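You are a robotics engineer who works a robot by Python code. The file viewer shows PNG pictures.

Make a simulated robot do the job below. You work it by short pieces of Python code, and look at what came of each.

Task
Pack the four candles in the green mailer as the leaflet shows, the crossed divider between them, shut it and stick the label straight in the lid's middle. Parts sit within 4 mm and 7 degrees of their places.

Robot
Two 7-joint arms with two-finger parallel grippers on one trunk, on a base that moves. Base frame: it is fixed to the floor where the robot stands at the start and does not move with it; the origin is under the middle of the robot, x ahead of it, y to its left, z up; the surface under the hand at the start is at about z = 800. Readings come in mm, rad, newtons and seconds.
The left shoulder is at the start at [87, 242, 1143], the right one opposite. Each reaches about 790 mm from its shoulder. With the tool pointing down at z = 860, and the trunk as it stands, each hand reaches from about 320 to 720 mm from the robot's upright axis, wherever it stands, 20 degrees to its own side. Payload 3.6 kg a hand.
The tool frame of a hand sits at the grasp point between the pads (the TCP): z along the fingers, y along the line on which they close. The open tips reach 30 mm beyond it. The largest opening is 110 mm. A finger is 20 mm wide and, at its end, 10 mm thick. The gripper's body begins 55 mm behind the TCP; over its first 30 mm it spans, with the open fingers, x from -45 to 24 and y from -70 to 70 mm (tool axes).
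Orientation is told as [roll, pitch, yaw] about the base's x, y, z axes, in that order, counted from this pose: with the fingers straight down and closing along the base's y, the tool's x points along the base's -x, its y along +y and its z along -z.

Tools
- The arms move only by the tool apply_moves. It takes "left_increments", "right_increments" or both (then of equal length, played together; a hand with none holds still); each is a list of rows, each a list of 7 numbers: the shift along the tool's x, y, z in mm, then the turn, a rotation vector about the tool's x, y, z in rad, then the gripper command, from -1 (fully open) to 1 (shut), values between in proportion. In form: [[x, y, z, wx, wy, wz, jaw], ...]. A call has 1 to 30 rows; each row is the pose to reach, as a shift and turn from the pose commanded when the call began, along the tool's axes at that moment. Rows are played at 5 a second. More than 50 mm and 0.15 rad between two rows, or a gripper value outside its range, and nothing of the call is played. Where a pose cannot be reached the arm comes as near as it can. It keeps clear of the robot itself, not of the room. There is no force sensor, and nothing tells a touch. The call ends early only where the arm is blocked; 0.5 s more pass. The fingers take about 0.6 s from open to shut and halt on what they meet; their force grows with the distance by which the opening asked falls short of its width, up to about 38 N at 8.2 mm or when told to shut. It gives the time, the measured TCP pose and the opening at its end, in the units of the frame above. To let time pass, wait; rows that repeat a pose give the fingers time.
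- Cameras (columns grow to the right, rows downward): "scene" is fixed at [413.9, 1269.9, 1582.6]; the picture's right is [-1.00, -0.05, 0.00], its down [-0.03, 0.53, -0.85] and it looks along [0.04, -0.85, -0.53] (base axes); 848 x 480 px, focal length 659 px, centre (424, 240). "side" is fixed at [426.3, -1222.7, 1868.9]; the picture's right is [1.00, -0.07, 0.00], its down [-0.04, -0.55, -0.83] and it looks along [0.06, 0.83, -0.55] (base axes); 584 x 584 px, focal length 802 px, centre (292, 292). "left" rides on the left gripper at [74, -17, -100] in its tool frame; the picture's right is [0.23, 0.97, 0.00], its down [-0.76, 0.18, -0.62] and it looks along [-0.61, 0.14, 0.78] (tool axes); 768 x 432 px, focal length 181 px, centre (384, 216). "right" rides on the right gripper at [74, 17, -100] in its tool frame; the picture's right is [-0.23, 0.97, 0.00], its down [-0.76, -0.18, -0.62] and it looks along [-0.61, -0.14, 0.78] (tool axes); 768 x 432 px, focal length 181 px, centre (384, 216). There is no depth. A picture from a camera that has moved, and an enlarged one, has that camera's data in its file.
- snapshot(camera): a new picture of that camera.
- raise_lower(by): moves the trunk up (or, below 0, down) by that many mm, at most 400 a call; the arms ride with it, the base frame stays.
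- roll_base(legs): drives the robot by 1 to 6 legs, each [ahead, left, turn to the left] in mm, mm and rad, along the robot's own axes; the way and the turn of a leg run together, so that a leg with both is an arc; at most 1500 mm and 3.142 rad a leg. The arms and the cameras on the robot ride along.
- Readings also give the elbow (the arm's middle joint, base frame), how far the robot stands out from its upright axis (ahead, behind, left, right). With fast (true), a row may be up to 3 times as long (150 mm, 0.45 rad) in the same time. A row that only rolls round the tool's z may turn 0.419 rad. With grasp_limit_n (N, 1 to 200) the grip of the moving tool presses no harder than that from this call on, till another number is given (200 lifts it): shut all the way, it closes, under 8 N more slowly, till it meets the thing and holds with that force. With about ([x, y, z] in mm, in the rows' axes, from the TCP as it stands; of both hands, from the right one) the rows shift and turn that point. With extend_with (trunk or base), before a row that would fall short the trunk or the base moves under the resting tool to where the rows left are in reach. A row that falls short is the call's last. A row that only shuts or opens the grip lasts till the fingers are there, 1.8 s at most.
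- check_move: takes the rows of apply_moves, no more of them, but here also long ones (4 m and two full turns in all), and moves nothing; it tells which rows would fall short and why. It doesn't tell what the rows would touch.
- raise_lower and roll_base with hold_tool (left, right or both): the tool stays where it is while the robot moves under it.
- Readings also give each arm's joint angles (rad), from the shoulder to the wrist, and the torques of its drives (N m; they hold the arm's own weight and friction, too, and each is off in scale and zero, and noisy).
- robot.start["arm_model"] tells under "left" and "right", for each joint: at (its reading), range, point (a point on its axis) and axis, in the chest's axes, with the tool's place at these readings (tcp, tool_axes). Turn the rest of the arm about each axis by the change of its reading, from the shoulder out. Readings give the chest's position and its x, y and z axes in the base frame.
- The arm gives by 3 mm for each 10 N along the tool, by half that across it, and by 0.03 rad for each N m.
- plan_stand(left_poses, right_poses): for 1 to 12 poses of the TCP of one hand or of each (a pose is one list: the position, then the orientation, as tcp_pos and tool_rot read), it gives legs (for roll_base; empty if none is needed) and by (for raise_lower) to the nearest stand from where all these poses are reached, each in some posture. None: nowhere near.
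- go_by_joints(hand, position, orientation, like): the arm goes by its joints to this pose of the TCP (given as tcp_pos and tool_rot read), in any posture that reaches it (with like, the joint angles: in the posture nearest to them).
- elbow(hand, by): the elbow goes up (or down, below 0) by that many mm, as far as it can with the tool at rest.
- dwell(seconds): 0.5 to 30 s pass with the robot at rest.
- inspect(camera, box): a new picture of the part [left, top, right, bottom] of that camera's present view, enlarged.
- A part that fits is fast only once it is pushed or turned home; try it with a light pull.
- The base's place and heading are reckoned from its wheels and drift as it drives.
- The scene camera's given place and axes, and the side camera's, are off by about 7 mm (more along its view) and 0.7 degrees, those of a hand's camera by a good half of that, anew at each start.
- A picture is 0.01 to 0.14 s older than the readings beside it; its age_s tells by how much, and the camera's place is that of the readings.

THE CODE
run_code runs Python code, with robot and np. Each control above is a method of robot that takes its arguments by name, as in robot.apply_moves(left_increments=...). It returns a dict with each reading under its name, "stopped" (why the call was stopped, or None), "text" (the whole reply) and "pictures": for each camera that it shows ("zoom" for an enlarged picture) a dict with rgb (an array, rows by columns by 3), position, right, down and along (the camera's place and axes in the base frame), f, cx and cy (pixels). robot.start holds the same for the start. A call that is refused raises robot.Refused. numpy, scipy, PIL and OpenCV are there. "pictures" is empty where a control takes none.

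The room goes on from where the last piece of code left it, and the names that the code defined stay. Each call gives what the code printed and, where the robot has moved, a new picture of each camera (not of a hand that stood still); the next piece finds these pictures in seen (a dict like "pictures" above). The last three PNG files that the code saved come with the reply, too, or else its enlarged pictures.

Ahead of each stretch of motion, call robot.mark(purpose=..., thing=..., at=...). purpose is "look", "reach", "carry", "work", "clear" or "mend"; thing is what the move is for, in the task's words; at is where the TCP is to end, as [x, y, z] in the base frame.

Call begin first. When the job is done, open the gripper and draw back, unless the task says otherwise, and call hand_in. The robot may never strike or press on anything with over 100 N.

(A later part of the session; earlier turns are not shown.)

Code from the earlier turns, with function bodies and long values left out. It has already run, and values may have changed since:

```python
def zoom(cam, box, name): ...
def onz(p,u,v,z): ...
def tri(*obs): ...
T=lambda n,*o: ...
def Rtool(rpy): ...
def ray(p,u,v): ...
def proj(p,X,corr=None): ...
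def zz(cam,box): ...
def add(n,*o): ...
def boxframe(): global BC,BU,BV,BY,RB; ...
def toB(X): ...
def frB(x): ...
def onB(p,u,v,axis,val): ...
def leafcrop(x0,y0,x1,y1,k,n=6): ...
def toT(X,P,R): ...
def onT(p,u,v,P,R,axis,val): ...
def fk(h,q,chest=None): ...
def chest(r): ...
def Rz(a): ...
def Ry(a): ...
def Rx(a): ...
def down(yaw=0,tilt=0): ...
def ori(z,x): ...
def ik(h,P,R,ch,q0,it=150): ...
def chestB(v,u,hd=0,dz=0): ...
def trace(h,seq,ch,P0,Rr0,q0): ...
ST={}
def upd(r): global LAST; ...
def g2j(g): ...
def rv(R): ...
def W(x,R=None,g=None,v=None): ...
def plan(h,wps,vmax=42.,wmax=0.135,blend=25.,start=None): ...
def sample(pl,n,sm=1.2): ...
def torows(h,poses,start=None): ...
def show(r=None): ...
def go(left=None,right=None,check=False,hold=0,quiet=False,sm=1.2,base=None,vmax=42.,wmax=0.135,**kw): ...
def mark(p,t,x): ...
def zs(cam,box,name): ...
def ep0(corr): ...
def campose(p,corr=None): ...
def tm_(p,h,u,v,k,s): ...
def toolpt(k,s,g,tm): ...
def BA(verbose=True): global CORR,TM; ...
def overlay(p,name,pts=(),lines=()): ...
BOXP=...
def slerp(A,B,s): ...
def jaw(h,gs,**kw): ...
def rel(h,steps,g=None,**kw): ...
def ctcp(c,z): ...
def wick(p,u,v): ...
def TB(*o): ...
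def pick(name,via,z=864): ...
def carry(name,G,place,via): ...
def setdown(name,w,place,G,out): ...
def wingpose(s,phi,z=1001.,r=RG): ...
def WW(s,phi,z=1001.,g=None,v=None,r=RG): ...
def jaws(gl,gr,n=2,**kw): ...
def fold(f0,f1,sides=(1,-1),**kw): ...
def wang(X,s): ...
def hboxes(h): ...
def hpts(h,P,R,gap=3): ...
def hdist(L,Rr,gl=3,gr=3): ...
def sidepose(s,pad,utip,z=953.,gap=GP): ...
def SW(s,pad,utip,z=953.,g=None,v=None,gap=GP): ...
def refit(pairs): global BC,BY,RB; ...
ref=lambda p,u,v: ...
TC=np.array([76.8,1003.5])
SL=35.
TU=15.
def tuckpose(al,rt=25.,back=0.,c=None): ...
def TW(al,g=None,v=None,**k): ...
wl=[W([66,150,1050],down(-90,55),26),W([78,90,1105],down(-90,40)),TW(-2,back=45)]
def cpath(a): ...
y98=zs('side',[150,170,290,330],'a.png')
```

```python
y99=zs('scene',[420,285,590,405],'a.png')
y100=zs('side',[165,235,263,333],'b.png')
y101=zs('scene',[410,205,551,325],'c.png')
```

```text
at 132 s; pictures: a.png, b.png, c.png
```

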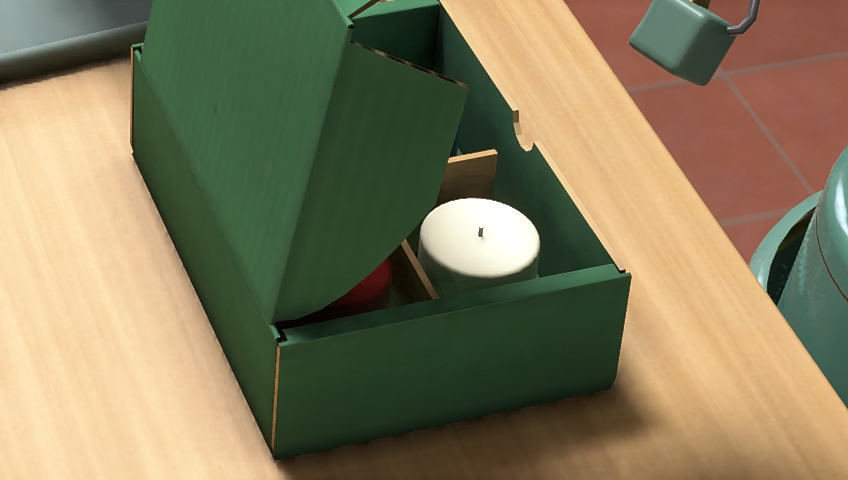

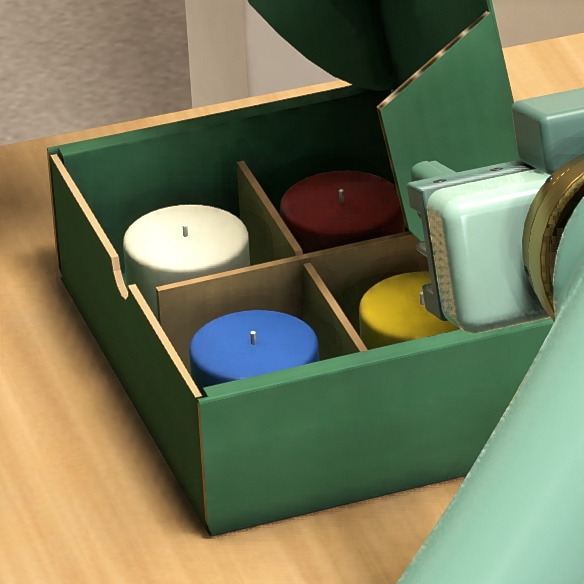

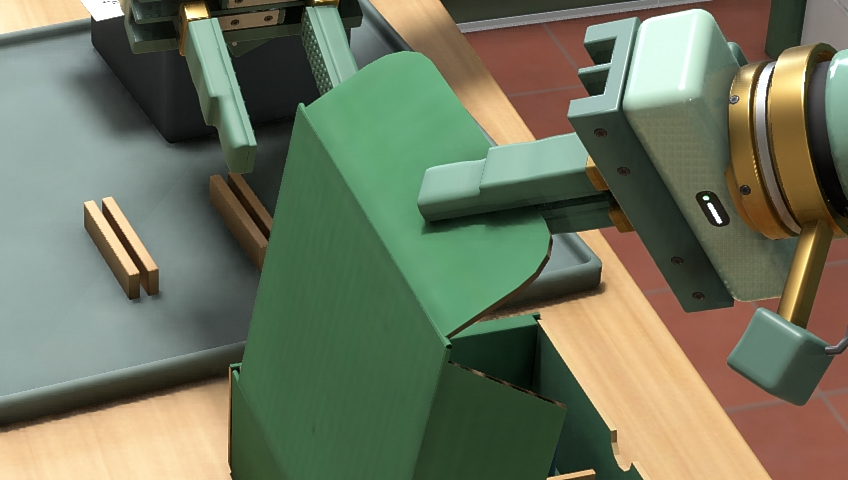

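```python
print([ref(*o).round(1).tolist() for o in((y100,199,400),(y100,47,148),(y99,631,274),(y99,280,344),(y99,135,45),(y101,540,315))])
print('corner',onB(y101,448,345,1,88),onB(y101,302,105,1,-86))
HG=np.array([72.5,862.]);LL=142.
def fingerpts(g,s):
    r=2.;P=[]
    for (x,y0,y1,z0,z1) in((10,0,10,2,30),(11,0,15.5,-40,0),(13,0,17,-56,-40)):
        P+=[[a*(x-r),s*(g/2+b),c] for a in(-1,1) for b in(y0+r,y1-r) for c in np.linspace(z0,z1-r,6)]
    return np.array(P),r
def stopR(rho,tl=28.,eps=10.):
    z=np.array([-np.sin(np.radians(eps)),np.cos(np.radians(tl)),-np.sin(np.radians(tl))]);return ori(z,(-1,0,0))@Rz(rho)
def lidn(th): t=np.radians(th);return np.array([np.cos(t),0,np.sin(t)])
def stoppose(th,g=100.,zl=842.,um=-10.,dv=0.,tl=28.,eps=10.,rho=None):
    lo,r=fingerpts(g,-1);up,_=fingerpts(g,1)
    def place(rho):
        R=stopR(rho,tl,eps);A=lo@R.T;tip=R@[0,-g/2-5,30]
        P=np.array([0,um-(R@[0,0,30])[1],zl-tip[2]]);A=A+P
        P[0]=74+dv+r-A[(np.abs(A[:,1])<101)&(A[:,2]<866),0].min()
        U=up@R.T+P;U=U[np.abs(U[:,1])<89]
        return P,R,((U-[HG[0]+dv,0,HG[1]])@lidn(th)).min()-r-1.5
    if rho is None:
        rs=np.linspace(20,-100,481);d=np.array([place(a)[2] for a in rs]);rho=rs[np.argmax(d<0)]
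    P,R,d=place(rho);return P,R,rho
def boxdist(X,th,tau,dv=0,wing=85):
    X=X-[dv,0,0]
    def sd(Y,lo,hi):
        q=np.maximum(np.array(lo)-Y,Y-np.array(hi));return (np.linalg.norm(np.maximum(q,0),axis=1)+np.minimum(q.max(1),0)).min().round(1)
    Lq=(X-[HG[0],0,HG[1]])@Ry(-th);Tq=(Lq-[0,0,LL])@Ry(-tau)
    return dict(body=sd(X,(-74,-99,801),(74,99,863)),lid=sd(Lq,(-1.5,-88,0),(1.5,88,LL+1.5)),wings=min(sd(Lq,(-52,85,30),(0,94,135)),sd(Lq,(-52,-94,30),(0,-85,135))),tuck=sd(Tq,(-1.5,-82,0),(1.5,82,51)),minz=X[:,2].min().round(1))
print(stopR(-50).round(2))
for th in(0,15,30,45,60,68,75):
    P,R,rho=stoppose(th);print(th,rho,P,'up tip',P+R@[0,55,30],'lo tip',P+R@[0,-55,30],'wrist',P-190*R[:,2],{k:float(v) for k,v in boxdist(hpts('right',P,R,100),th,50).items()})
```

```text
[[-49.5, -98.0, 863.2], [-50.8, 99.3, 863.2], [-50.5, 98.9, 863.2], [97.3, 98.5, 863.2], [97.3, -98.4, 863.2], [-49.0, -96.5, 863.2]]
corner [  72.7   88.  1004.2] [  72.4  -86.  1002.9]
[[-0.6 -0.8 -0.2]
 [-0.5  0.2  0.9]
 [-0.6  0.6 -0.5]]
0 -0.25 [ 88.4 -36.1 904.5] up tip [ 83.1  15.8 939.2] lo tip [ 83.6 -35.8 842. ] wrist [ 121.  -201.4  992.3] {'body': -0.3, 'lid': -0.8, 'wings': 1.9, 'tuck': 8.0, 'minz': 836.8}
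15 -11.25 [ 78.5 -36.1 904.4] up tip [ 62.8  13.7 939. ] lo tip [ 84.  -33.7 842. ] wrist [ 111.  -201.4  992.3] {'body': -0.7, 'lid': -0.7, 'wings': 9.4, 'tuck': 21.8, 'minz': 836.7}
30 -22.75 [ 68.2 -36.1 902.4] up tip [ 42.2  10.6 935. ] lo tip [ 84.1 -30.6 842. ] wrist [ 100.8 -201.4  990.3] {'body': -0.9, 'lid': -1.0, 'wings': 14.8, 'tuck': 32.5, 'minz': 835.1}
45 -35.0 [ 57.9 -36.1 898.2] up tip [ 21.6   6.4 926.6] lo tip [ 83.8 -26.4 842. ] wrist [  90.4 -201.4  986.1] {'body': -1.1, 'lid': -1.3, 'wings': 17.3, 'tuck': 40.8, 'minz': 833.7}
60 -48.0 [ 48.  -36.1 891.7] up tip [  2.6   1.1 913.6] lo tip [ 83.1 -21.1 842. ] wrist [  80.5 -201.4  979.5] {'body': -1.1, 'lid': -1.3, 'wings': 17.4, 'tuck': 42.7, 'minz': 832.7}
68 -55.5 [ 43.  -36.1 887. ] up tip [ -6.8  -2.2 904.3] lo tip [ 82.6 -17.8 842. ] wrist [  75.5 -201.4  974.9] {'body': -1.1, 'lid': -1.5, 'wings': 16.7, 'tuck': 41.9, 'minz': 832.3}
75 -62.25 [ 39.1 -36.1 882.4] up tip [-14.   -5.3 895. ] lo tip [ 81.9 -14.7 842. ] wrist [  71.6 -201.4  970.3] {'body': -1.0, 'lid': -1.5, 'wings': 15.9, 'tuck': 41.1, 'minz': 832.1}
at 132 s; pictures: none, as the robot has not moved
```

```python
def pathclear(h,wps,th,tau,dv=0,gap=None,step=1):
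    pl=plan(h,wps);n=int(np.ceil(pl[0][-1]+1.2));res=[]
    for p,r,j in sample(pl,n)[::step]:
        res.append(boxdist(hpts(h,toB(p),RB.T@r,gap or (1-j)*55),th,tau,dv))
    print(h,{k:[float(x[k]) for x in res] for k in res[0]})
P0,Rs0,rho0=stoppose(0,g=110,zl=850,um=-12,eps=12)
print(P0,rho0,{k:float(v) for k,v in boxdist(hpts('right',P0,Rs0,110),0,50).items()})
wr=[W([100,-175,950],slerp(RB.T@ST['right']['R'],Rs0,.7),100),W(P0+[38,-110,8],Rs0,110),W(P0+[32,0,0],Rs0)]
pathclear('right',wr,9.5,50,23.7)
go(right=wr+[W(P0,Rs0)],check=True)
```

```text
[ 89.3 -37.9 916.8] -0.25 {'body': -0.4, 'lid': -0.9, 'wings': 4.6, 'tuck': 5.5, 'minz': 844.7}
right {'body': [84.1, 80.4, 77.1, 74.8, 73.5, 73.4, 74.2, 75.5, 76.3, 70.7, 63.5, 56.8, 39.1, 11.0, 8.9, 7.9], 'lid': [36.6, 41.2, 47.3, 46.8, 44.6, 42.3, 39.3, 36.4, 34.2, 29.3, 23.3, 24.3, 27.9, 14.4, 10.5, 10.1], 'wings': [28.4, 29.3, 30.0, 30.5, 30.6, 30.5, 30.3, 29.9, 28.3, 24.0, 18.4, 23.4, 29.4, 35.6, 27.7, 23.5], 'tuck': [60.3, 63.9, 62.5, 60.1, 56.3, 52.3, 48.3, 45.1, 42.9, 41.1, 39.9, 44.1, 48.2, 44.1, 36.4, 35.6], 'minz': [903.9, 906.8, 911.1, 916.7, 912.8, 905.3, 897.9, 890.9, 883.8, 875.1, 866.5, 859.0, 852.1, 848.8, 845.9, 844.7]}
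17 rows: every row is in reach
at 132 s; pictures: scene, side
```

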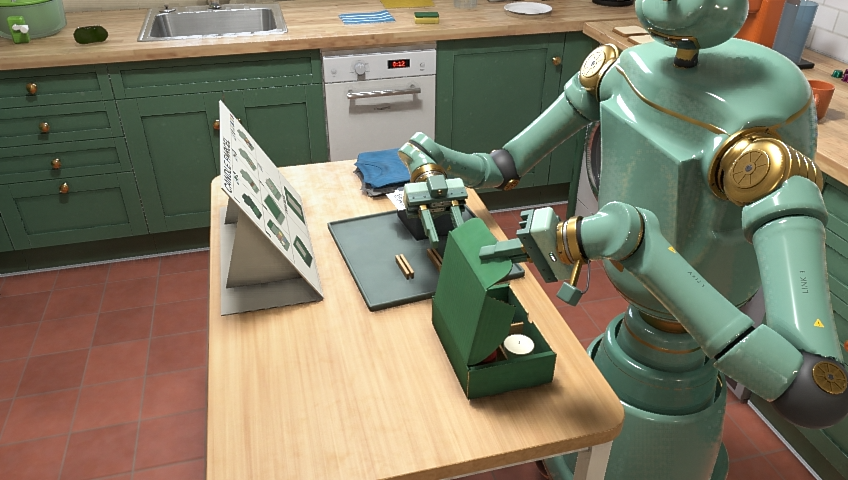

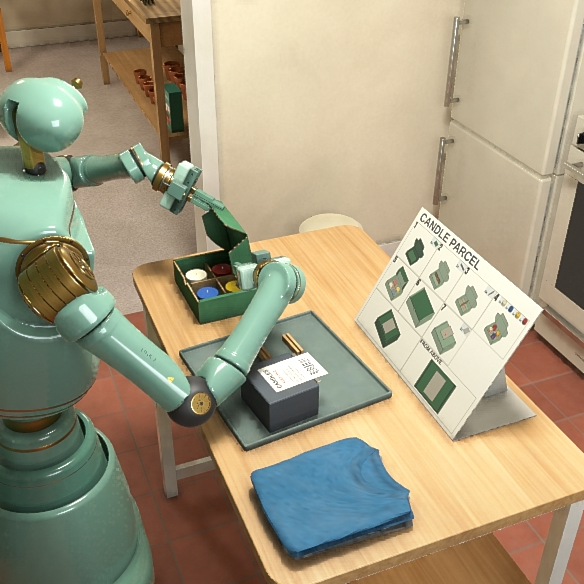

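```python
mark('mend','mailer',P0)
go(right=wr,grasp_limit_n=200)
y102=zs('scene',[390,205,600,405],'a.png')
```

```text
["right joints allow a turn about the tool's z of: [2.443, -4.014]"]
left B [  30.7   31.9 1026.4] z [0.708, -0.57, -0.417] x [0.493, 0.822, -0.286] gap 2.2 q [0.7, 1.03, -0.53, 2.49, 1.06, -1.11, -0.39] elb [-235.  376. 1004.]
right B [121.8 -37.8 915.7] z [-0.203, 0.863, -0.462] x [-0.979, -0.178, 0.097] gap 108.6 q [1.22, 0.04, -0.92, 0.95, 2.23, -1.49, 0.84] elb [ -83. -360.  996.]
t 135.4 stopped None
at 135 s; pictures: scene, right, side, a.png
```

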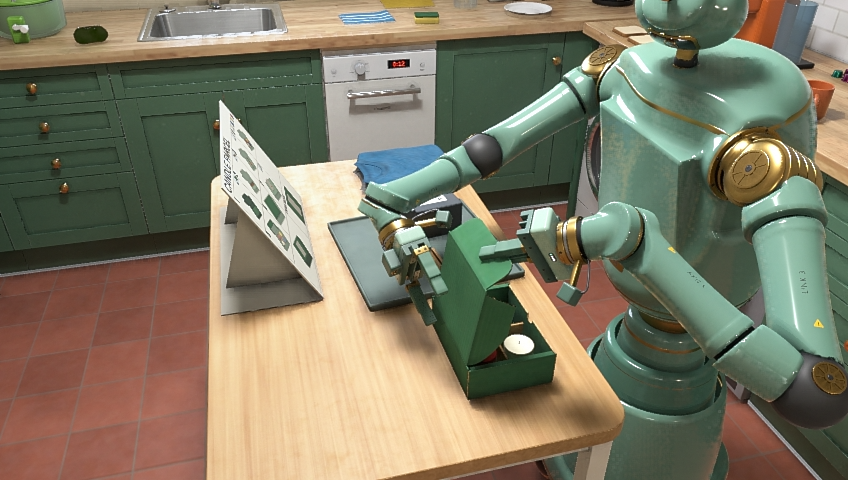

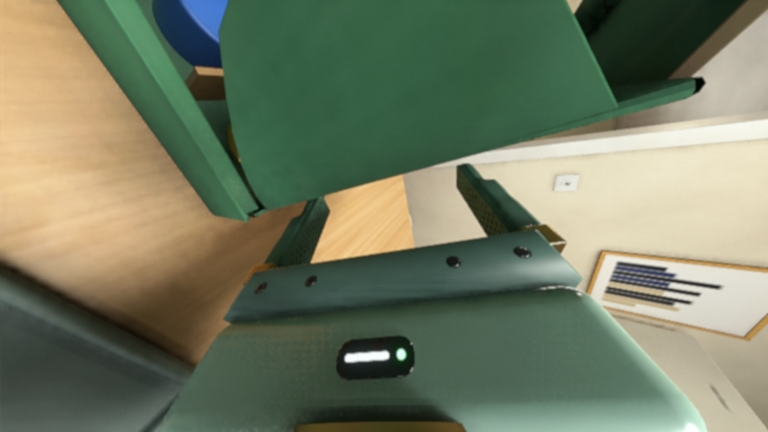

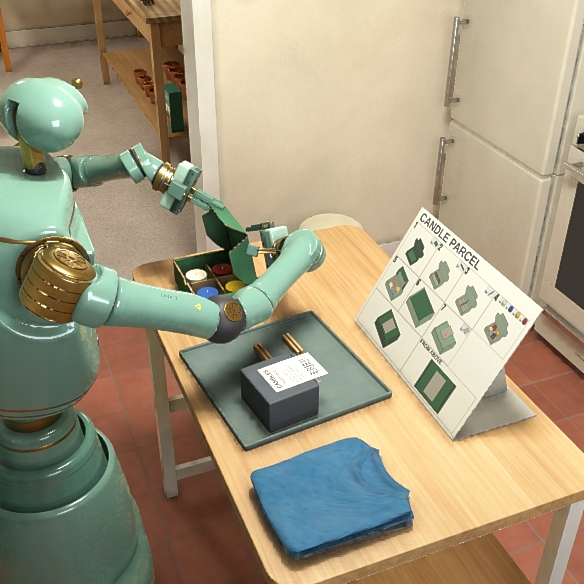

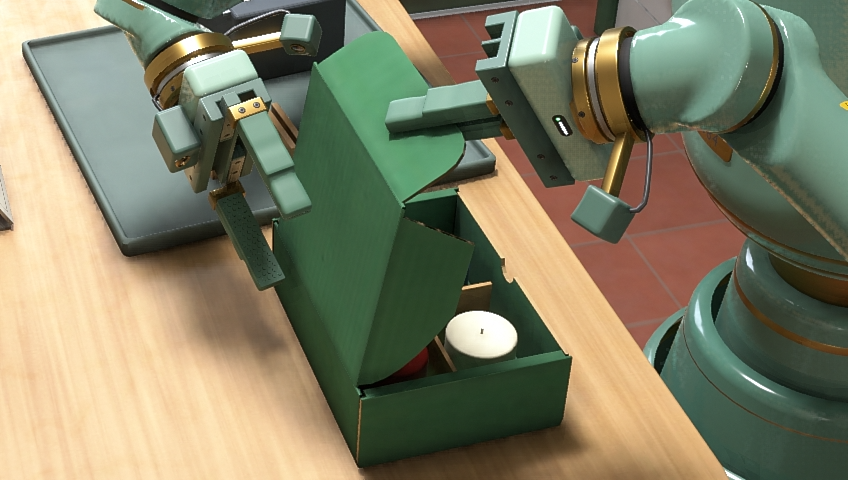

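```python
go(right=[W(P0+[1,0,0],Rs0,v=7)],left=[TW(60,c=np.array([72.5,1003.8]))])
y103=zs('scene',[390,205,600,405],'a.png');overlay(y103,'a.png',BOXP)
print(ST['left']['tau'])
go(left=[TW(a,c=np.array([72.,1003.3])) for a in np.arange(64,101,4)],wmax=0.11,check=True)
```

```text
["left joints allow a turn about the tool's z of: [2.967, -3.665]", "right joints allow a turn about the tool's z of: [2.443, -4.014]"]
left B [  29.9   33.5 1030.1] z [0.706, -0.575, -0.414] x [0.498, 0.818, -0.288] gap 2.2 q [0.7, 1.03, -0.53, 2.49, 1.07, -1.1, -0.39] elb [-241.  379. 1006.]
right B [ 89.8 -39.3 917.3] z [-0.199, 0.864, -0.463] x [-0.98, -0.177, 0.091] gap 108.6 q [1.15, 0.13, -0.95, 1.18, 2.17, -1.41, 0.93] elb [ -95. -389.  980.]
t 137.0 stopped None
[ 8.7  5.2  5.9  1.4 -0.8  0.6 -0.1]
8 rows: left hand would fall short: row 2, 3 (row 2: joint 4 at its end (1 is at the shoulder); short by 3.0 mm and 0.052 rad; another posture of the arm reaches the last pose; with extend_with the robot looks for a place from which the rows are in reach)
at 137 s; pictures: scene, right, side, a.png
```

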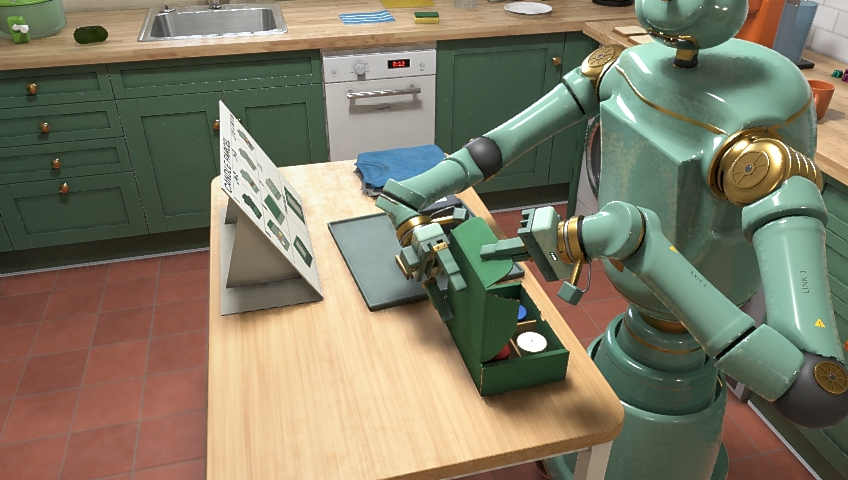

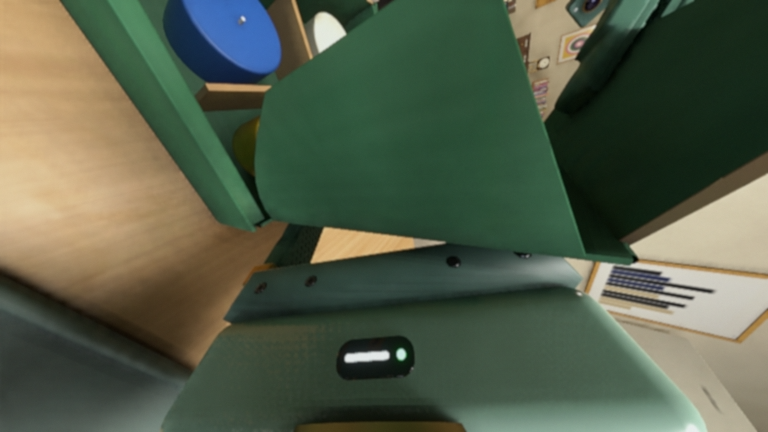

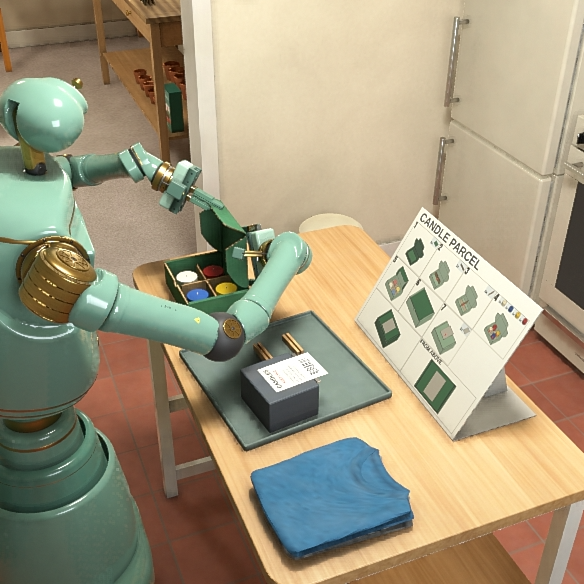

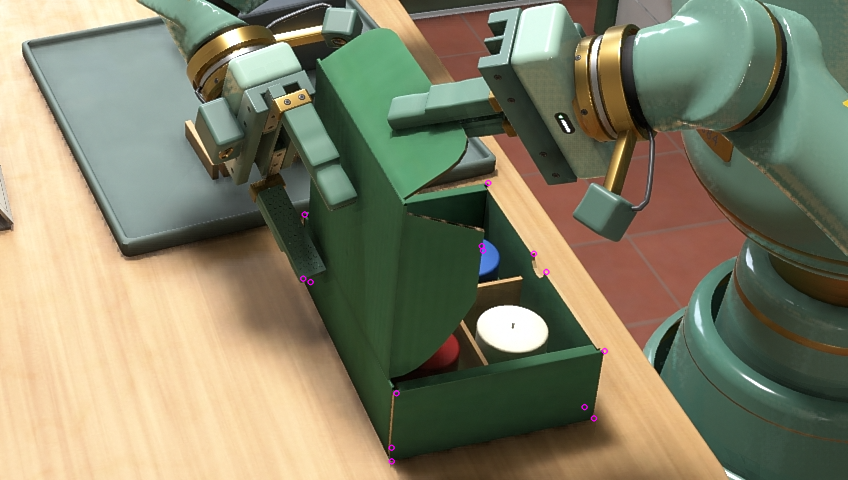

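```python
for dv in(4,8,12):
    print(dv,end=' ');go(left=[TW(a,c=np.array([72.+dv*min(1,(a-58)/10),1003.3])) for a in np.arange(64,101,4)],wmax=0.09,check=True)
```

```text
4 10 rows: every row is in reach
8 10 rows: every row is in reach
12 10 rows: every row is in reach
at 137 s; pictures: scene, side
```

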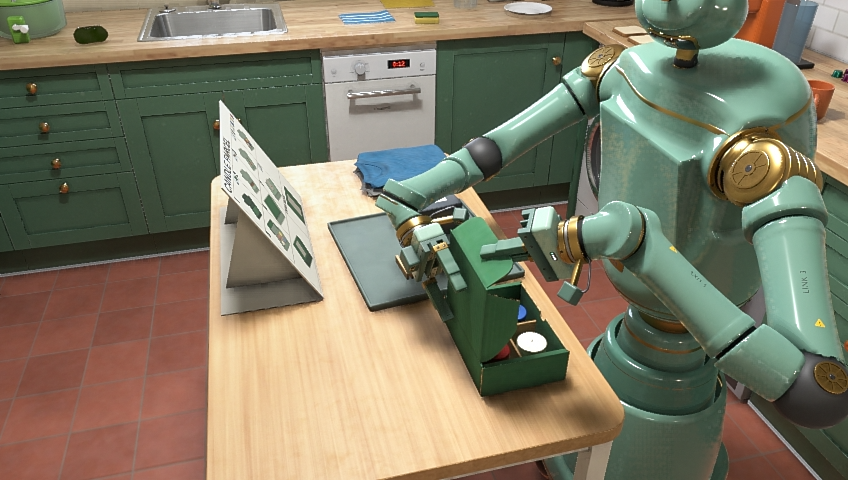

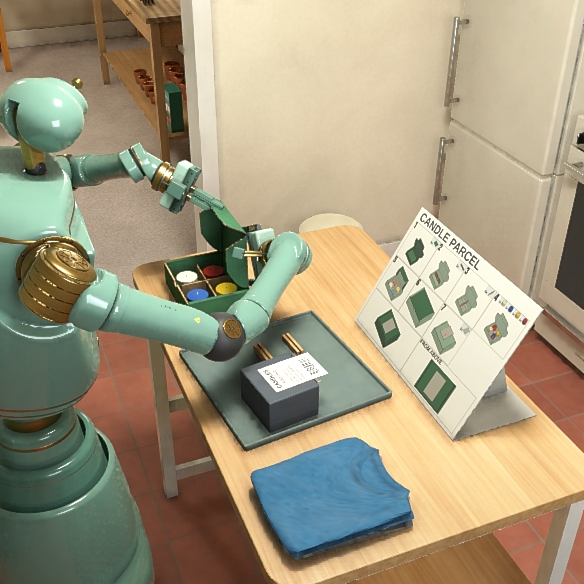

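```python
DV=6.
mark('work','mailer front flap',tuckpose(102,c=np.array([78,1003.3]))[0])
go(left=[TW(a,c=np.array([71.5+DV*min(1,(a-58)/10),1003.3])) for a in list(np.arange(64,101,4))+[102]],right=[W(P0+[1+DV,0,0],Rs0,v=4),W(P0+[1.1+DV,0,0],Rs0,v=0.015)],wmax=0.09)
y104=zs('scene',[390,205,600,405],'a.png');overlay(y104,'a.png',np.array(BOXP)+[DV,0,0])
y105=zs('side',[150,170,290,330],'b.png')
print(ST['left']['tau'])
```

```text
["left joints allow a turn about the tool's z of: [3.491, -5.411]", "right joints allow a turn about the tool's z of: [2.443, -4.014]"]
left B [ 28.9  30.7 994.1] z [0.795, -0.578, 0.185] x [0.563, 0.816, 0.132] gap 2.2 q [0.07, 0.72, -0.33, 2.33, -0.11, -0.17, -0.88] elb [-346.  317.  901.]
right B [ 97.  -37.4 916.6] z [-0.206, 0.866, -0.456] x [-0.979, -0.187, 0.086] gap 108.6 q [1.16, 0.11, -0.94, 1.13, 2.19, -1.43, 0.9] elb [ -90. -380.  982.]
t 139.4 stopped None
[ 3.7  4.5  3.   3.3 -0.1 -0.1 -0.1]
at 139 s; pictures: scene, right, left, side, a.png, b.png
```

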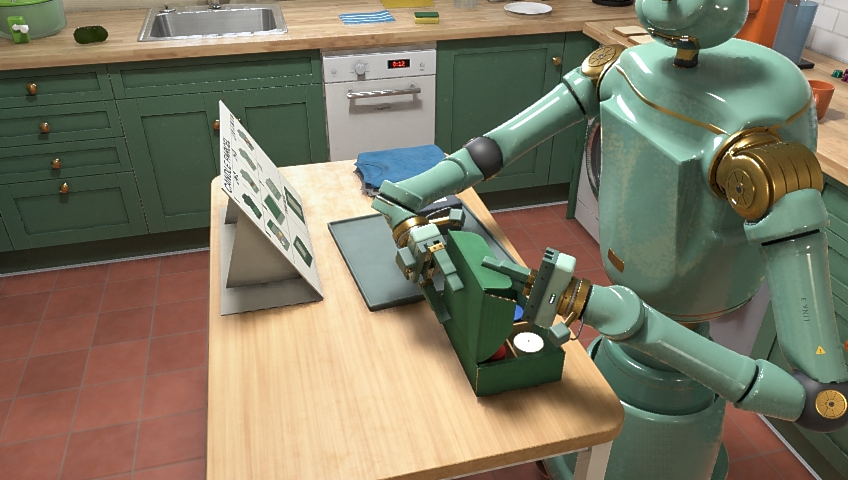

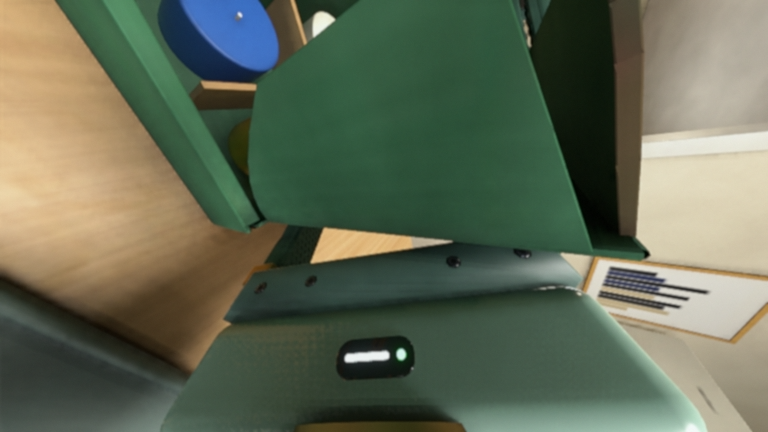

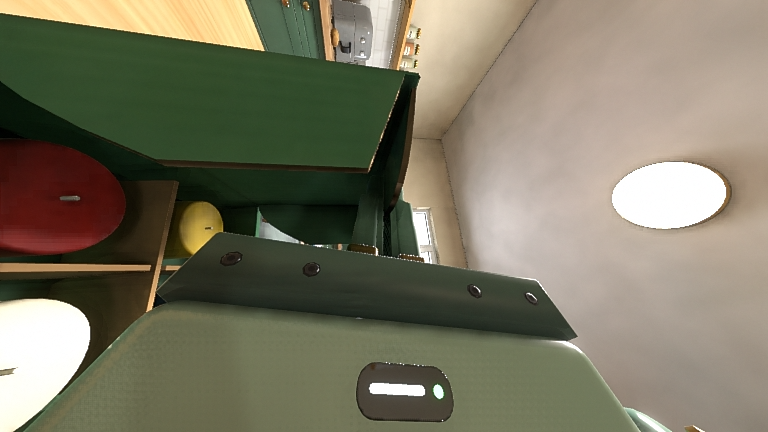

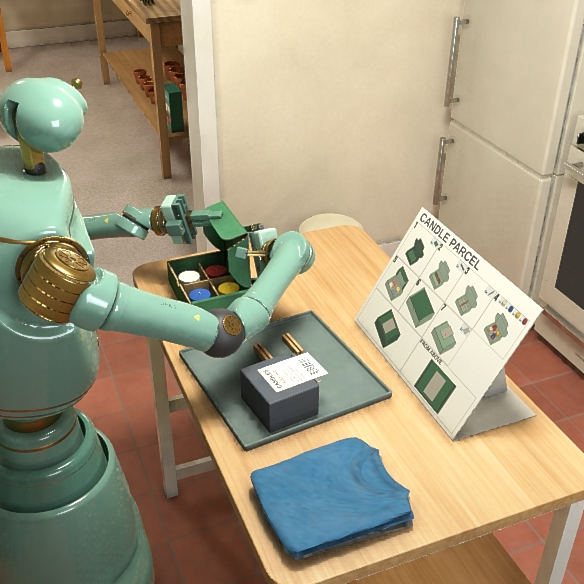

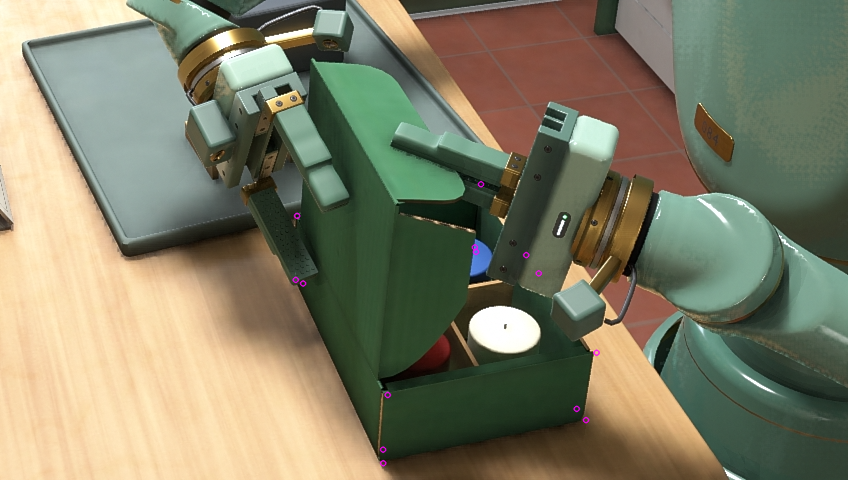

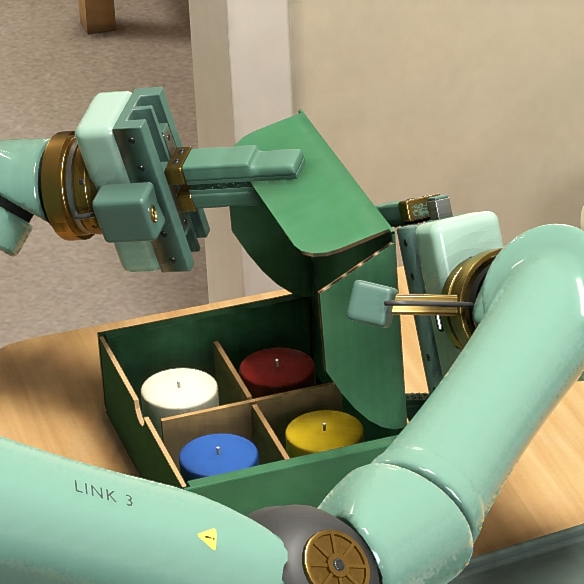

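```python
RP=down(0,9)
Pl,Rl=toB(ST['left']['P']),RB.T@ST['left']['R']
wl=[W(Pl+[0,0,12]-12*Rl[:,2],Rl,70,v=14),W(Pl+[0,15,25]-45*Rl[:,2],Rl,v=25),W([0,150,1020],slerp(Rl,RP,.45),40),W([-40,140,1010],RP,0)]
pathclear('left',wl,0,50,7)
go(left=wl+[W([-88,10,975],RP),W([-88,-5,950],RP),W([-62,-5,905],RP)],check=True)
```

```text
left {'body': [46.6, 51.6, 57.5, 64.7, 72.1, 79.3, 85.6, 90.8, 96.1, 101.8, 108.3, 115.9, 123.5, 124.2, 123.5, 122.9, 122.4, 121.9, 121.5, 121.0, 120.6, 120.3, 120.0, 119.9], 'lid': [17.7, 18.4, 23.7, 37.6, 46.1, 48.5, 50.6, 53.2, 56.7, 58.3, 60.4, 64.1, 68.4, 72.0, 75.4, 79.0, 82.7, 86.6, 90.7, 95.0, 99.6, 104.4, 109.4, 111.6], 'wings': [17.4, 21.7, 23.4, 17.0, 12.3, 6.0, 0.1, 3.2, 6.1, 8.6, 14.3, 22.8, 30.6, 33.1, 34.8, 36.9, 39.4, 42.4, 45.7, 49.3, 53.3, 57.5, 62.0, 64.0], 'tuck': [3.9, -0.2, 8.4, 22.2, 26.5, 21.3, 20.4, 20.8, 25.7, 35.6, 47.1, 55.9, 61.6, 64.7, 67.3, 69.6, 71.4, 72.9, 74.1, 75.7, 73.4, 71.2, 69.5, 69.0], 'minz': [909.2, 913.6, 918.0, 922.0, 927.7, 935.3, 941.0, 948.4, 953.1, 958.7, 965.3, 972.8, 980.0, 979.9, 979.6, 979.4, 979.2, 979.0, 978.9, 978.8, 978.7, 978.7, 978.8, 978.8]}
30 rows: left hand would fall short: row 7, 8, 9, 10, 11, 12, 13, 14, 15, 16, 17, 18, 19, 20, 21, 22, 23, 24, 25, 26, 27, 28, 29, 30 (row 7: joint 4 at its end (1 is at the shoulder); short by 9.0 mm and 0.14 rad; another posture of the arm reaches the last pose; with extend_with the robot looks for a place from which the rows are in reach)
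at 139 s; pictures: scene, side
```

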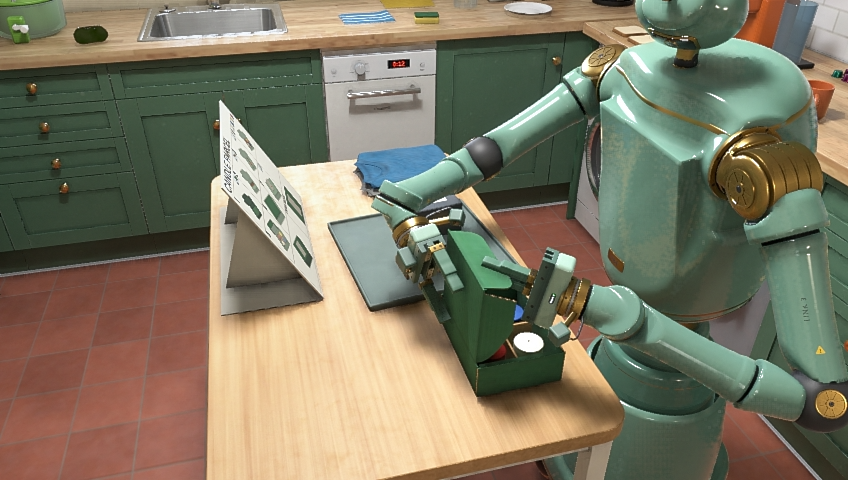

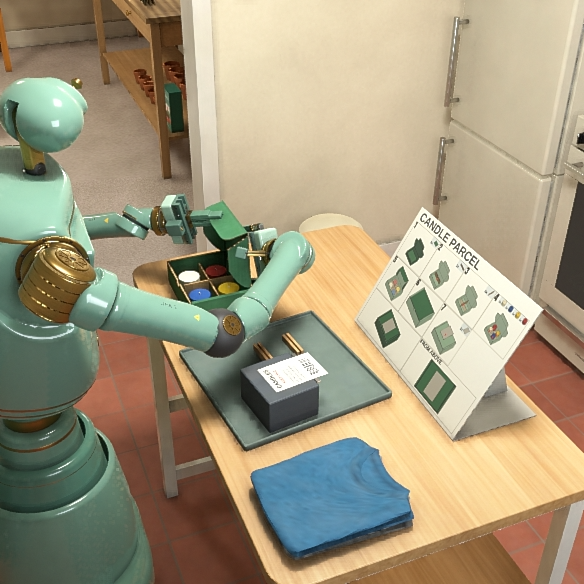

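```python
ch=chest(LAST);f=fk('left',ST['left']['q'],ch);print([toB(x).round(0).tolist() for x in f[2]],toB(f[0]))
SH={h:fk(h,ST[h]['q'],ch)[2][1] for h in ST}
for q4 in(2.33,2.45,2.513,0.5,0.3):
    q=ST['left']['q'].copy();q[3]=q4;f=fk('left',q,ch);print(q4,np.linalg.norm(f[0]-190*f[1][:,2]-f[2][1]).round())
def wdist(h,wps):
    pl=plan(h,wps);n=int(np.ceil(pl[0][-1]+1.2))
    print([int(np.linalg.norm(p-190*r[:,2]-SH[h])) for p,r,j in sample(pl,n)])
c6=np.array([77.5,1003.3])
wl1=[TW(a,c=c6) for a in np.arange(98,49,-4)]
Pa,Ra=tuckpose(50,c=c6)
wl2=[W(Pa+[0,0,0],Ra,30),W(Pa-35*Ra[:,2]+[5,15,0],slerp(Ra,RP,.15)),W([0,125,1075],slerp(Ra,RP,.5),20),W([-30,150,1030],RP,0)]
wdist('left',wl1+wl2);pathclear('left',wl1+wl2,0,50,7)
go(left=wl1+wl2+[W([-85,10,985],RP),W([-88,-5,950],RP),W([-62,-5,905],RP)],check=True)
```

```text
[[-351.0, 53.0, 1142.0], [-349.0, 121.0, 1142.0], [-356.0, 183.0, 1072.0], [-345.0, 319.0, 900.0], [-263.0, 268.0, 903.0], [-123.0, 143.0, 959.0], [-79.0, 111.0, 969.0]] [ 27.9  32.9 994.2]
2.33 291.0
2.45 259.0
2.513 242.0
0.5 596.0
0.3 602.0
[284, 267, 254, 246, 244, 249, 260, 269, 264, 254, 247, 244, 244, 245, 249, 254, 258, 262, 268, 274, 281, 289, 297, 300]
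left {'body': [52.3, 71.7, 85.6, 97.5, 110.2, 123.3, 136.8, 140.0, 137.5, 145.2, 152.4, 157.4, 162.2, 166.9, 171.7, 175.1, 171.8, 166.9, 162.0, 157.2, 152.5, 148.0, 143.7, 141.9], 'lid': [17.9, 19.2, 19.6, 19.3, 19.0, 18.7, 18.4, 18.8, 26.0, 34.7, 42.6, 47.8, 53.9, 62.8, 70.7, 78.1, 80.3, 81.9, 84.8, 88.0, 92.3, 97.7, 104.0, 106.9], 'wings': [19.8, 28.8, 32.4, 33.5, 35.9, 39.2, 43.5, 43.5, 40.6, 38.0, 31.5, 28.5, 31.2, 37.5, 45.1, 52.3, 51.8, 49.0, 47.7, 48.1, 50.5, 54.7, 60.3, 63.1], 'tuck': [8.0, 5.9, 3.1, 0.3, -1.3, -1.3, 0.5, 2.9, 11.4, 11.5, 10.3, 7.5, 12.8, 20.0, 27.1, 36.3, 40.2, 44.5, 50.3, 57.2, 65.1, 71.1, 76.1, 76.4], 'minz': [914.7, 933.9, 948.6, 960.5, 973.2, 986.3, 999.8, 1003.0, 1000.5, 1008.2, 1015.4, 1020.4, 1025.2, 1029.9, 1034.7, 1037.6, 1033.8, 1028.4, 1023.0, 1017.5, 1012.0, 1006.5, 1001.1, 998.8]}
30 rows: every row is in reach
at 139 s; pictures: scene, side
```

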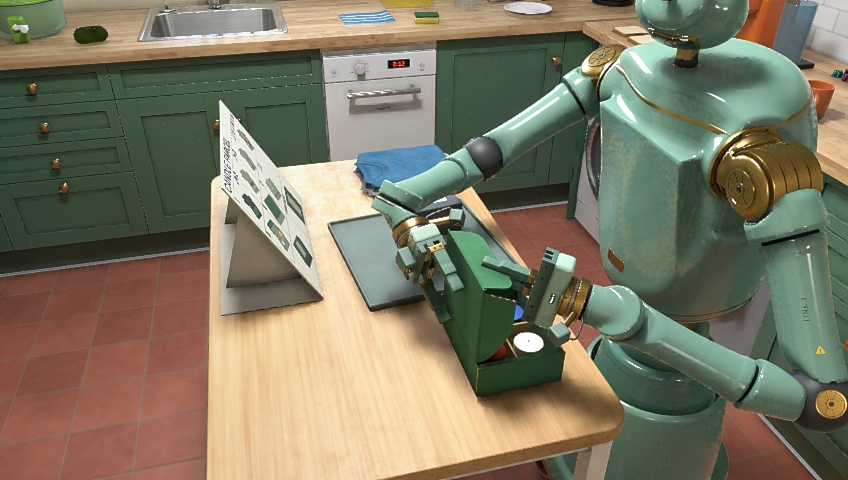

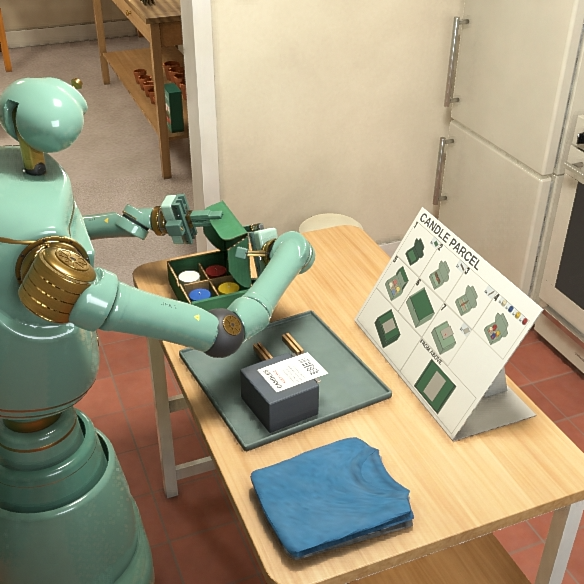

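```python
mark('clear','mailer front flap',[-30,150,1030])
go(left=[TW(a,c=c6+[1,0.3]) for a in np.arange(98,51,-4)],wmax=0.11,quiet=True)
jaw('left',[30],grasp_limit_n=200)
Pa,Ra=toB(ST['left']['P']),RB.T@ST['left']['R']
wl2=[W(Pa-33*Ra[:,2]+[8,15,0],slerp(Ra,RP,.2)),W([5,125,1075],slerp(Ra,RP,.55)),W([-30,150,1030],RP,0)]
wdist('left',wl2)
go(left=wl2)
y106=zs('scene',[420,205,600,405],'a.png');overlay(y106,'a.png',np.array(BOXP)+[DV,0,0])
y107=zs('side',[150,170,290,330],'b.png')
y108=zs('left',[150,20,450,230],'c.png')
```

```text
["left joints allow a turn about the tool's z of: [2.793, -3.491]"]
left gap 30.2 [  39.1   33.1 1031.2] None
[259, 251, 244, 241, 240, 243, 247, 254, 261, 265, 270, 276, 283, 290, 297, 300]
["left joints allow a turn about the tool's z of: [5.411, -1.222]"]
left B [ -29.3  150.3 1030.8] z [0.155, 0.003, -0.988] x [-0.988, 0.006, -0.155] gap 0.0 q [1.66, 1.16, -1.16, 2.3, 2.4, -2.22, 1.92] elb [-195.  394. 1138.]
right B [ 96.9 -37.4 916.5] z [-0.208, 0.866, -0.455] x [-0.978, -0.188, 0.09] gap 108.6 q [1.16, 0.11, -0.94, 1.13, 2.19, -1.43, 0.9] elb [ -93. -381.  984.]
t 145.9 stopped None
at 146 s; pictures: scene, left, side, a.png, b.png, c.png
```

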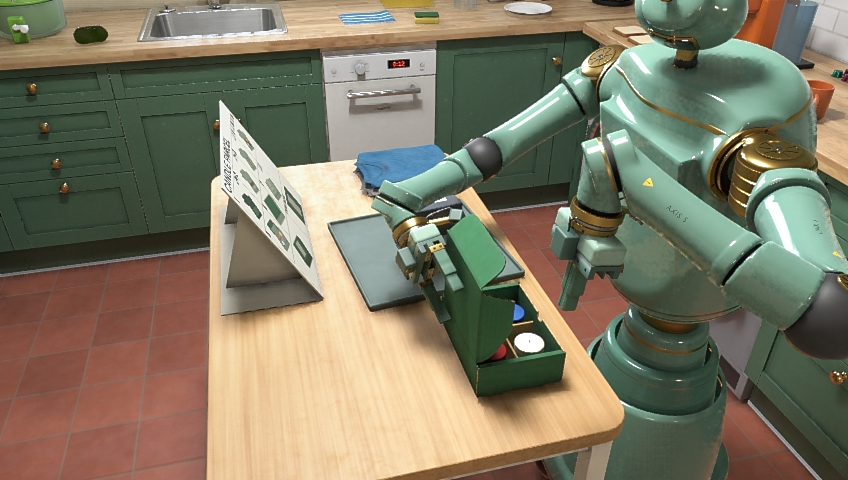

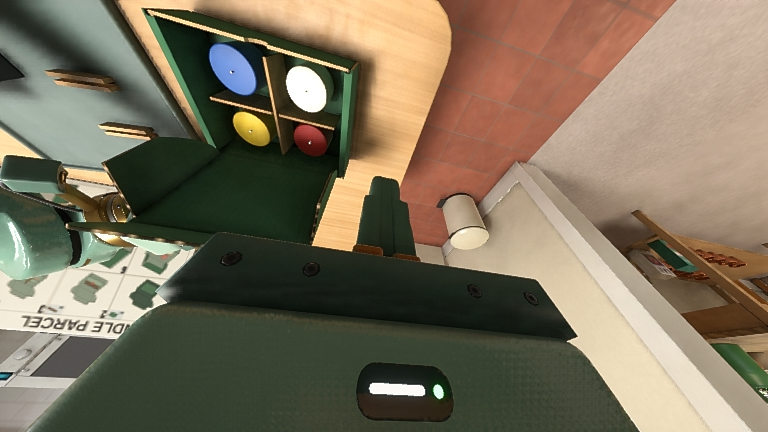

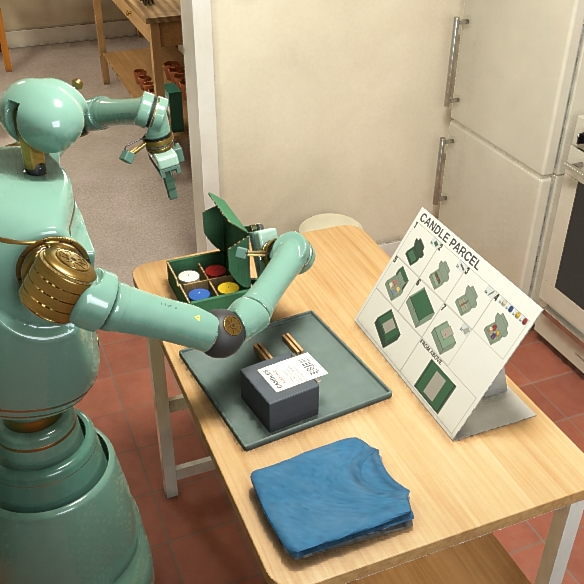

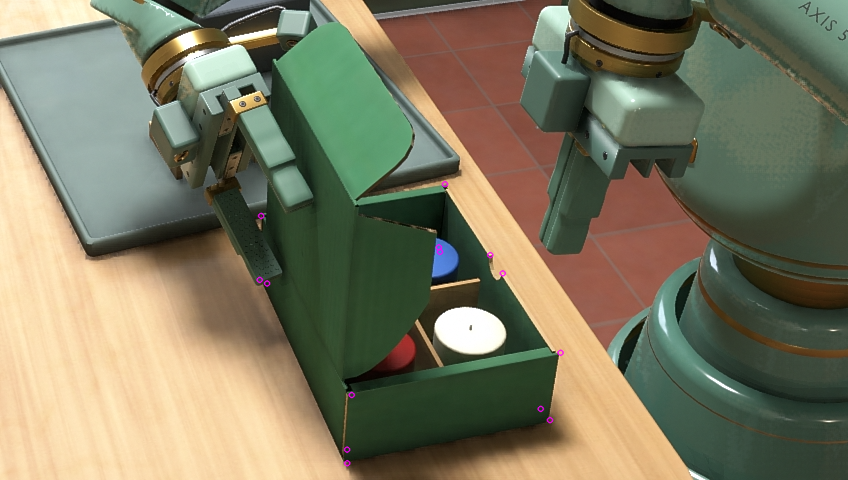

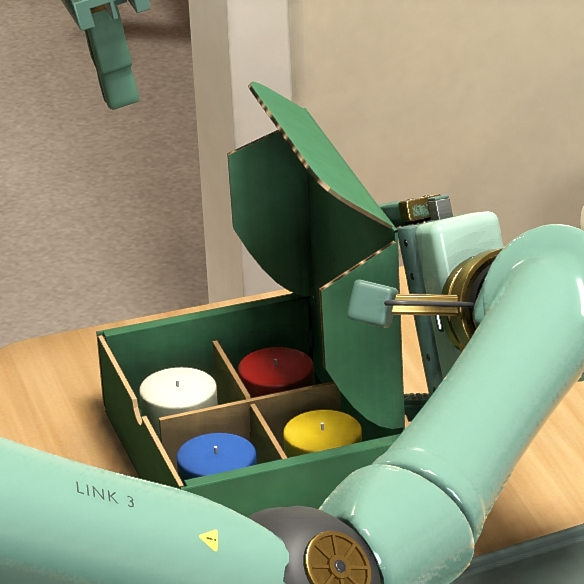

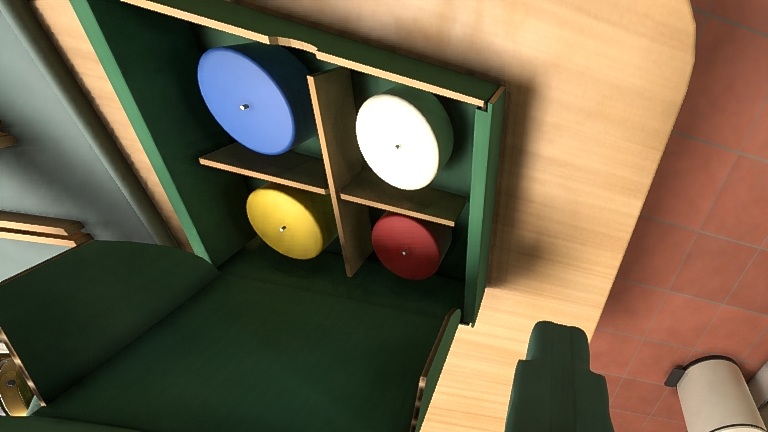

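```python
y109=zs('left',[125,0,385,190],'a.png')
y110=zs('scene',[454,320,595,400],'b.png')
y111=zs('side',[160,240,258,338],'c.png')
```

```text
at 146 s; pictures: a.png, b.png, c.png
```

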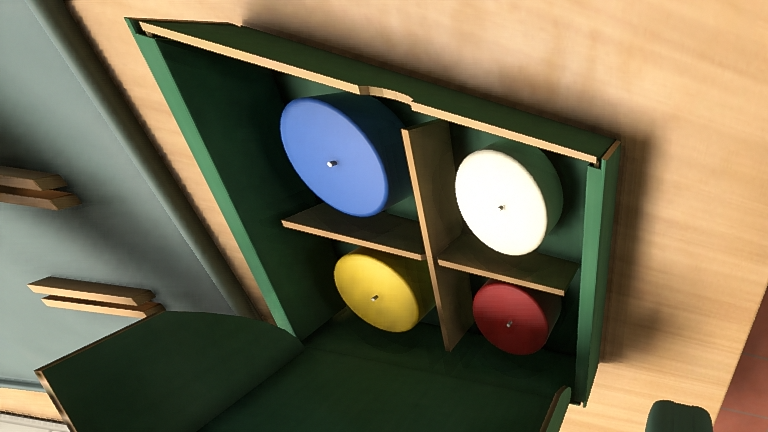

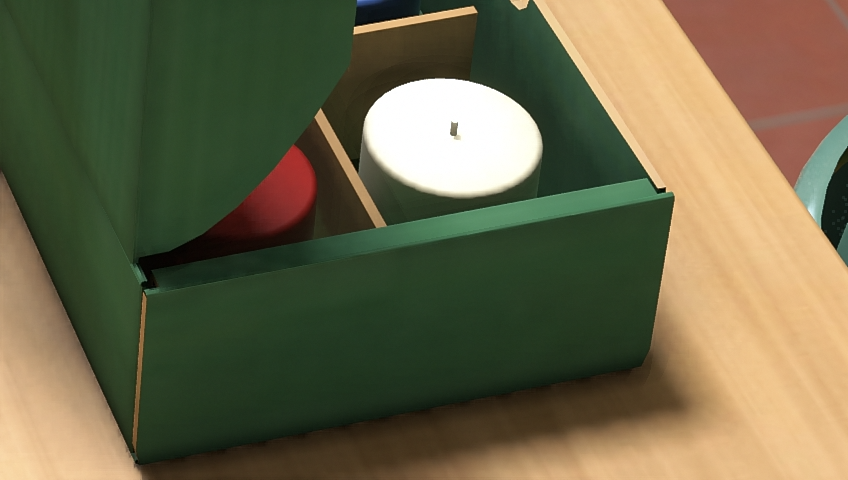

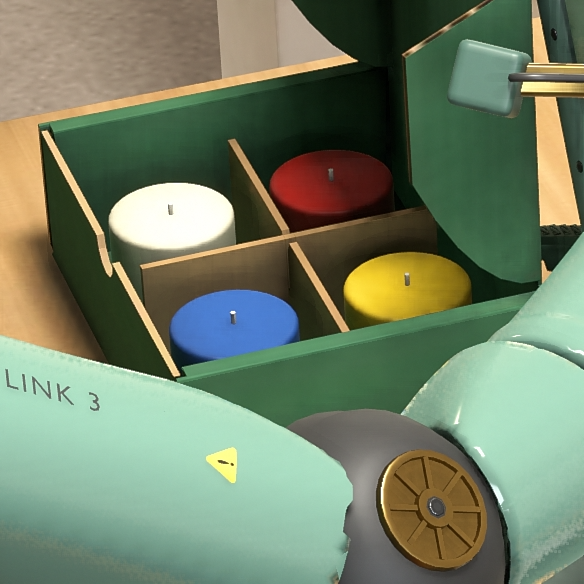

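```python
t3=lambda *o:toB(tri(*o)[0])
FL=t3((y109,602,166),(y110,674,194),(y111,38,126));BL=t3((y109,585,405),(y110,148,291));FR=t3((y109,124,18),(y106,444,187));print(FL,BL,FR,ref(y109,124,18))
refit([((-74.1,99),FL),((74.1,99),BL),((-74.1,-99),FR)])
for n,a,b in(('white',(501,208),(170,205)),('red',(508,325),(331,169)),('blue',(330,164),(233,312)),('yellow',(374,299),(407,273))): print(n,TB((y109,*a),(y111,*b)))
print('short f',TB((y109,405,130),(y111,141,266),(y110,475,9)),'short b',onB(y109,448,350,2,850.5),'long l',TB((y109,564,293),(y111,232,140)),'long r',onB(y109,282,223,2,850.5))
print('wingL tip',TB((y107,228,153),(y106,436,231)),'wingR tip',TB((y109,36,372),(y111,403,55)))
print('crease L',TB((y106,357,201),(y107,306,108)),'tuck tipL',TB((y106,411,128),(y107,251,83)))
show()
```

```text
[-65.2 100.3 863.3] [ 81.4  98.3 863.7] [-67.9 -99.3 859.5] [-68.5 -96.2 863.2]
shift [ 7.2 -0.1] turn -0.51 res [[0.8, 0.8], [-0.8, 0.1], [-0.1, -0.9]]
white ([-36.8, 44.5, 848.3], [0.2, 0.2])
red ([30.4, 43.7, 850.1], [0.3, 0.3])
blue ([-37.0, -40.7, 849.4], [0.2, 0.2])
yellow ([33.7, -40.1, 849.5], [0.1, 0.1])
short f ([-60.8, 1.8, 851.0], [0.4, 0.5, 0.4]) short b [ 59.6   0.9 850.5] long l ([0.2, 79.9, 850.3], [0.5, 0.5]) long r [ -1.1 -77.8 850.5]
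wingL tip ([20.3, 93.0, 980.1], [0.1, 0.1]) wingR tip ([19.1, -93.1, 979.7], [0.0, 0.0])
crease L ([70.8, 84.5, 1006.9], [0.7, 0.7]) tuck tipL ([30.4, 65.7, 1040.8], [0.0, 0.0])
left B [ -37.9  150.1 1030.8] z [0.155, 0.004, -0.988] x [-0.988, -0.003, -0.155] gap 0.0 q [1.66, 1.16, -1.16, 2.3, 2.4, -2.22, 1.92] elb [-205.  393. 1138.]
right B [ 90.  -36.5 916.5] z [-0.216, 0.864, -0.455] x [-0.976, -0.197, 0.09] gap 108.6 q [1.16, 0.11, -0.94, 1.13, 2.19, -1.43, 0.9] elb [ -96. -382.  984.]
t 145.9 stopped None
at 146 s; pictures: none, as the robot has not moved
```

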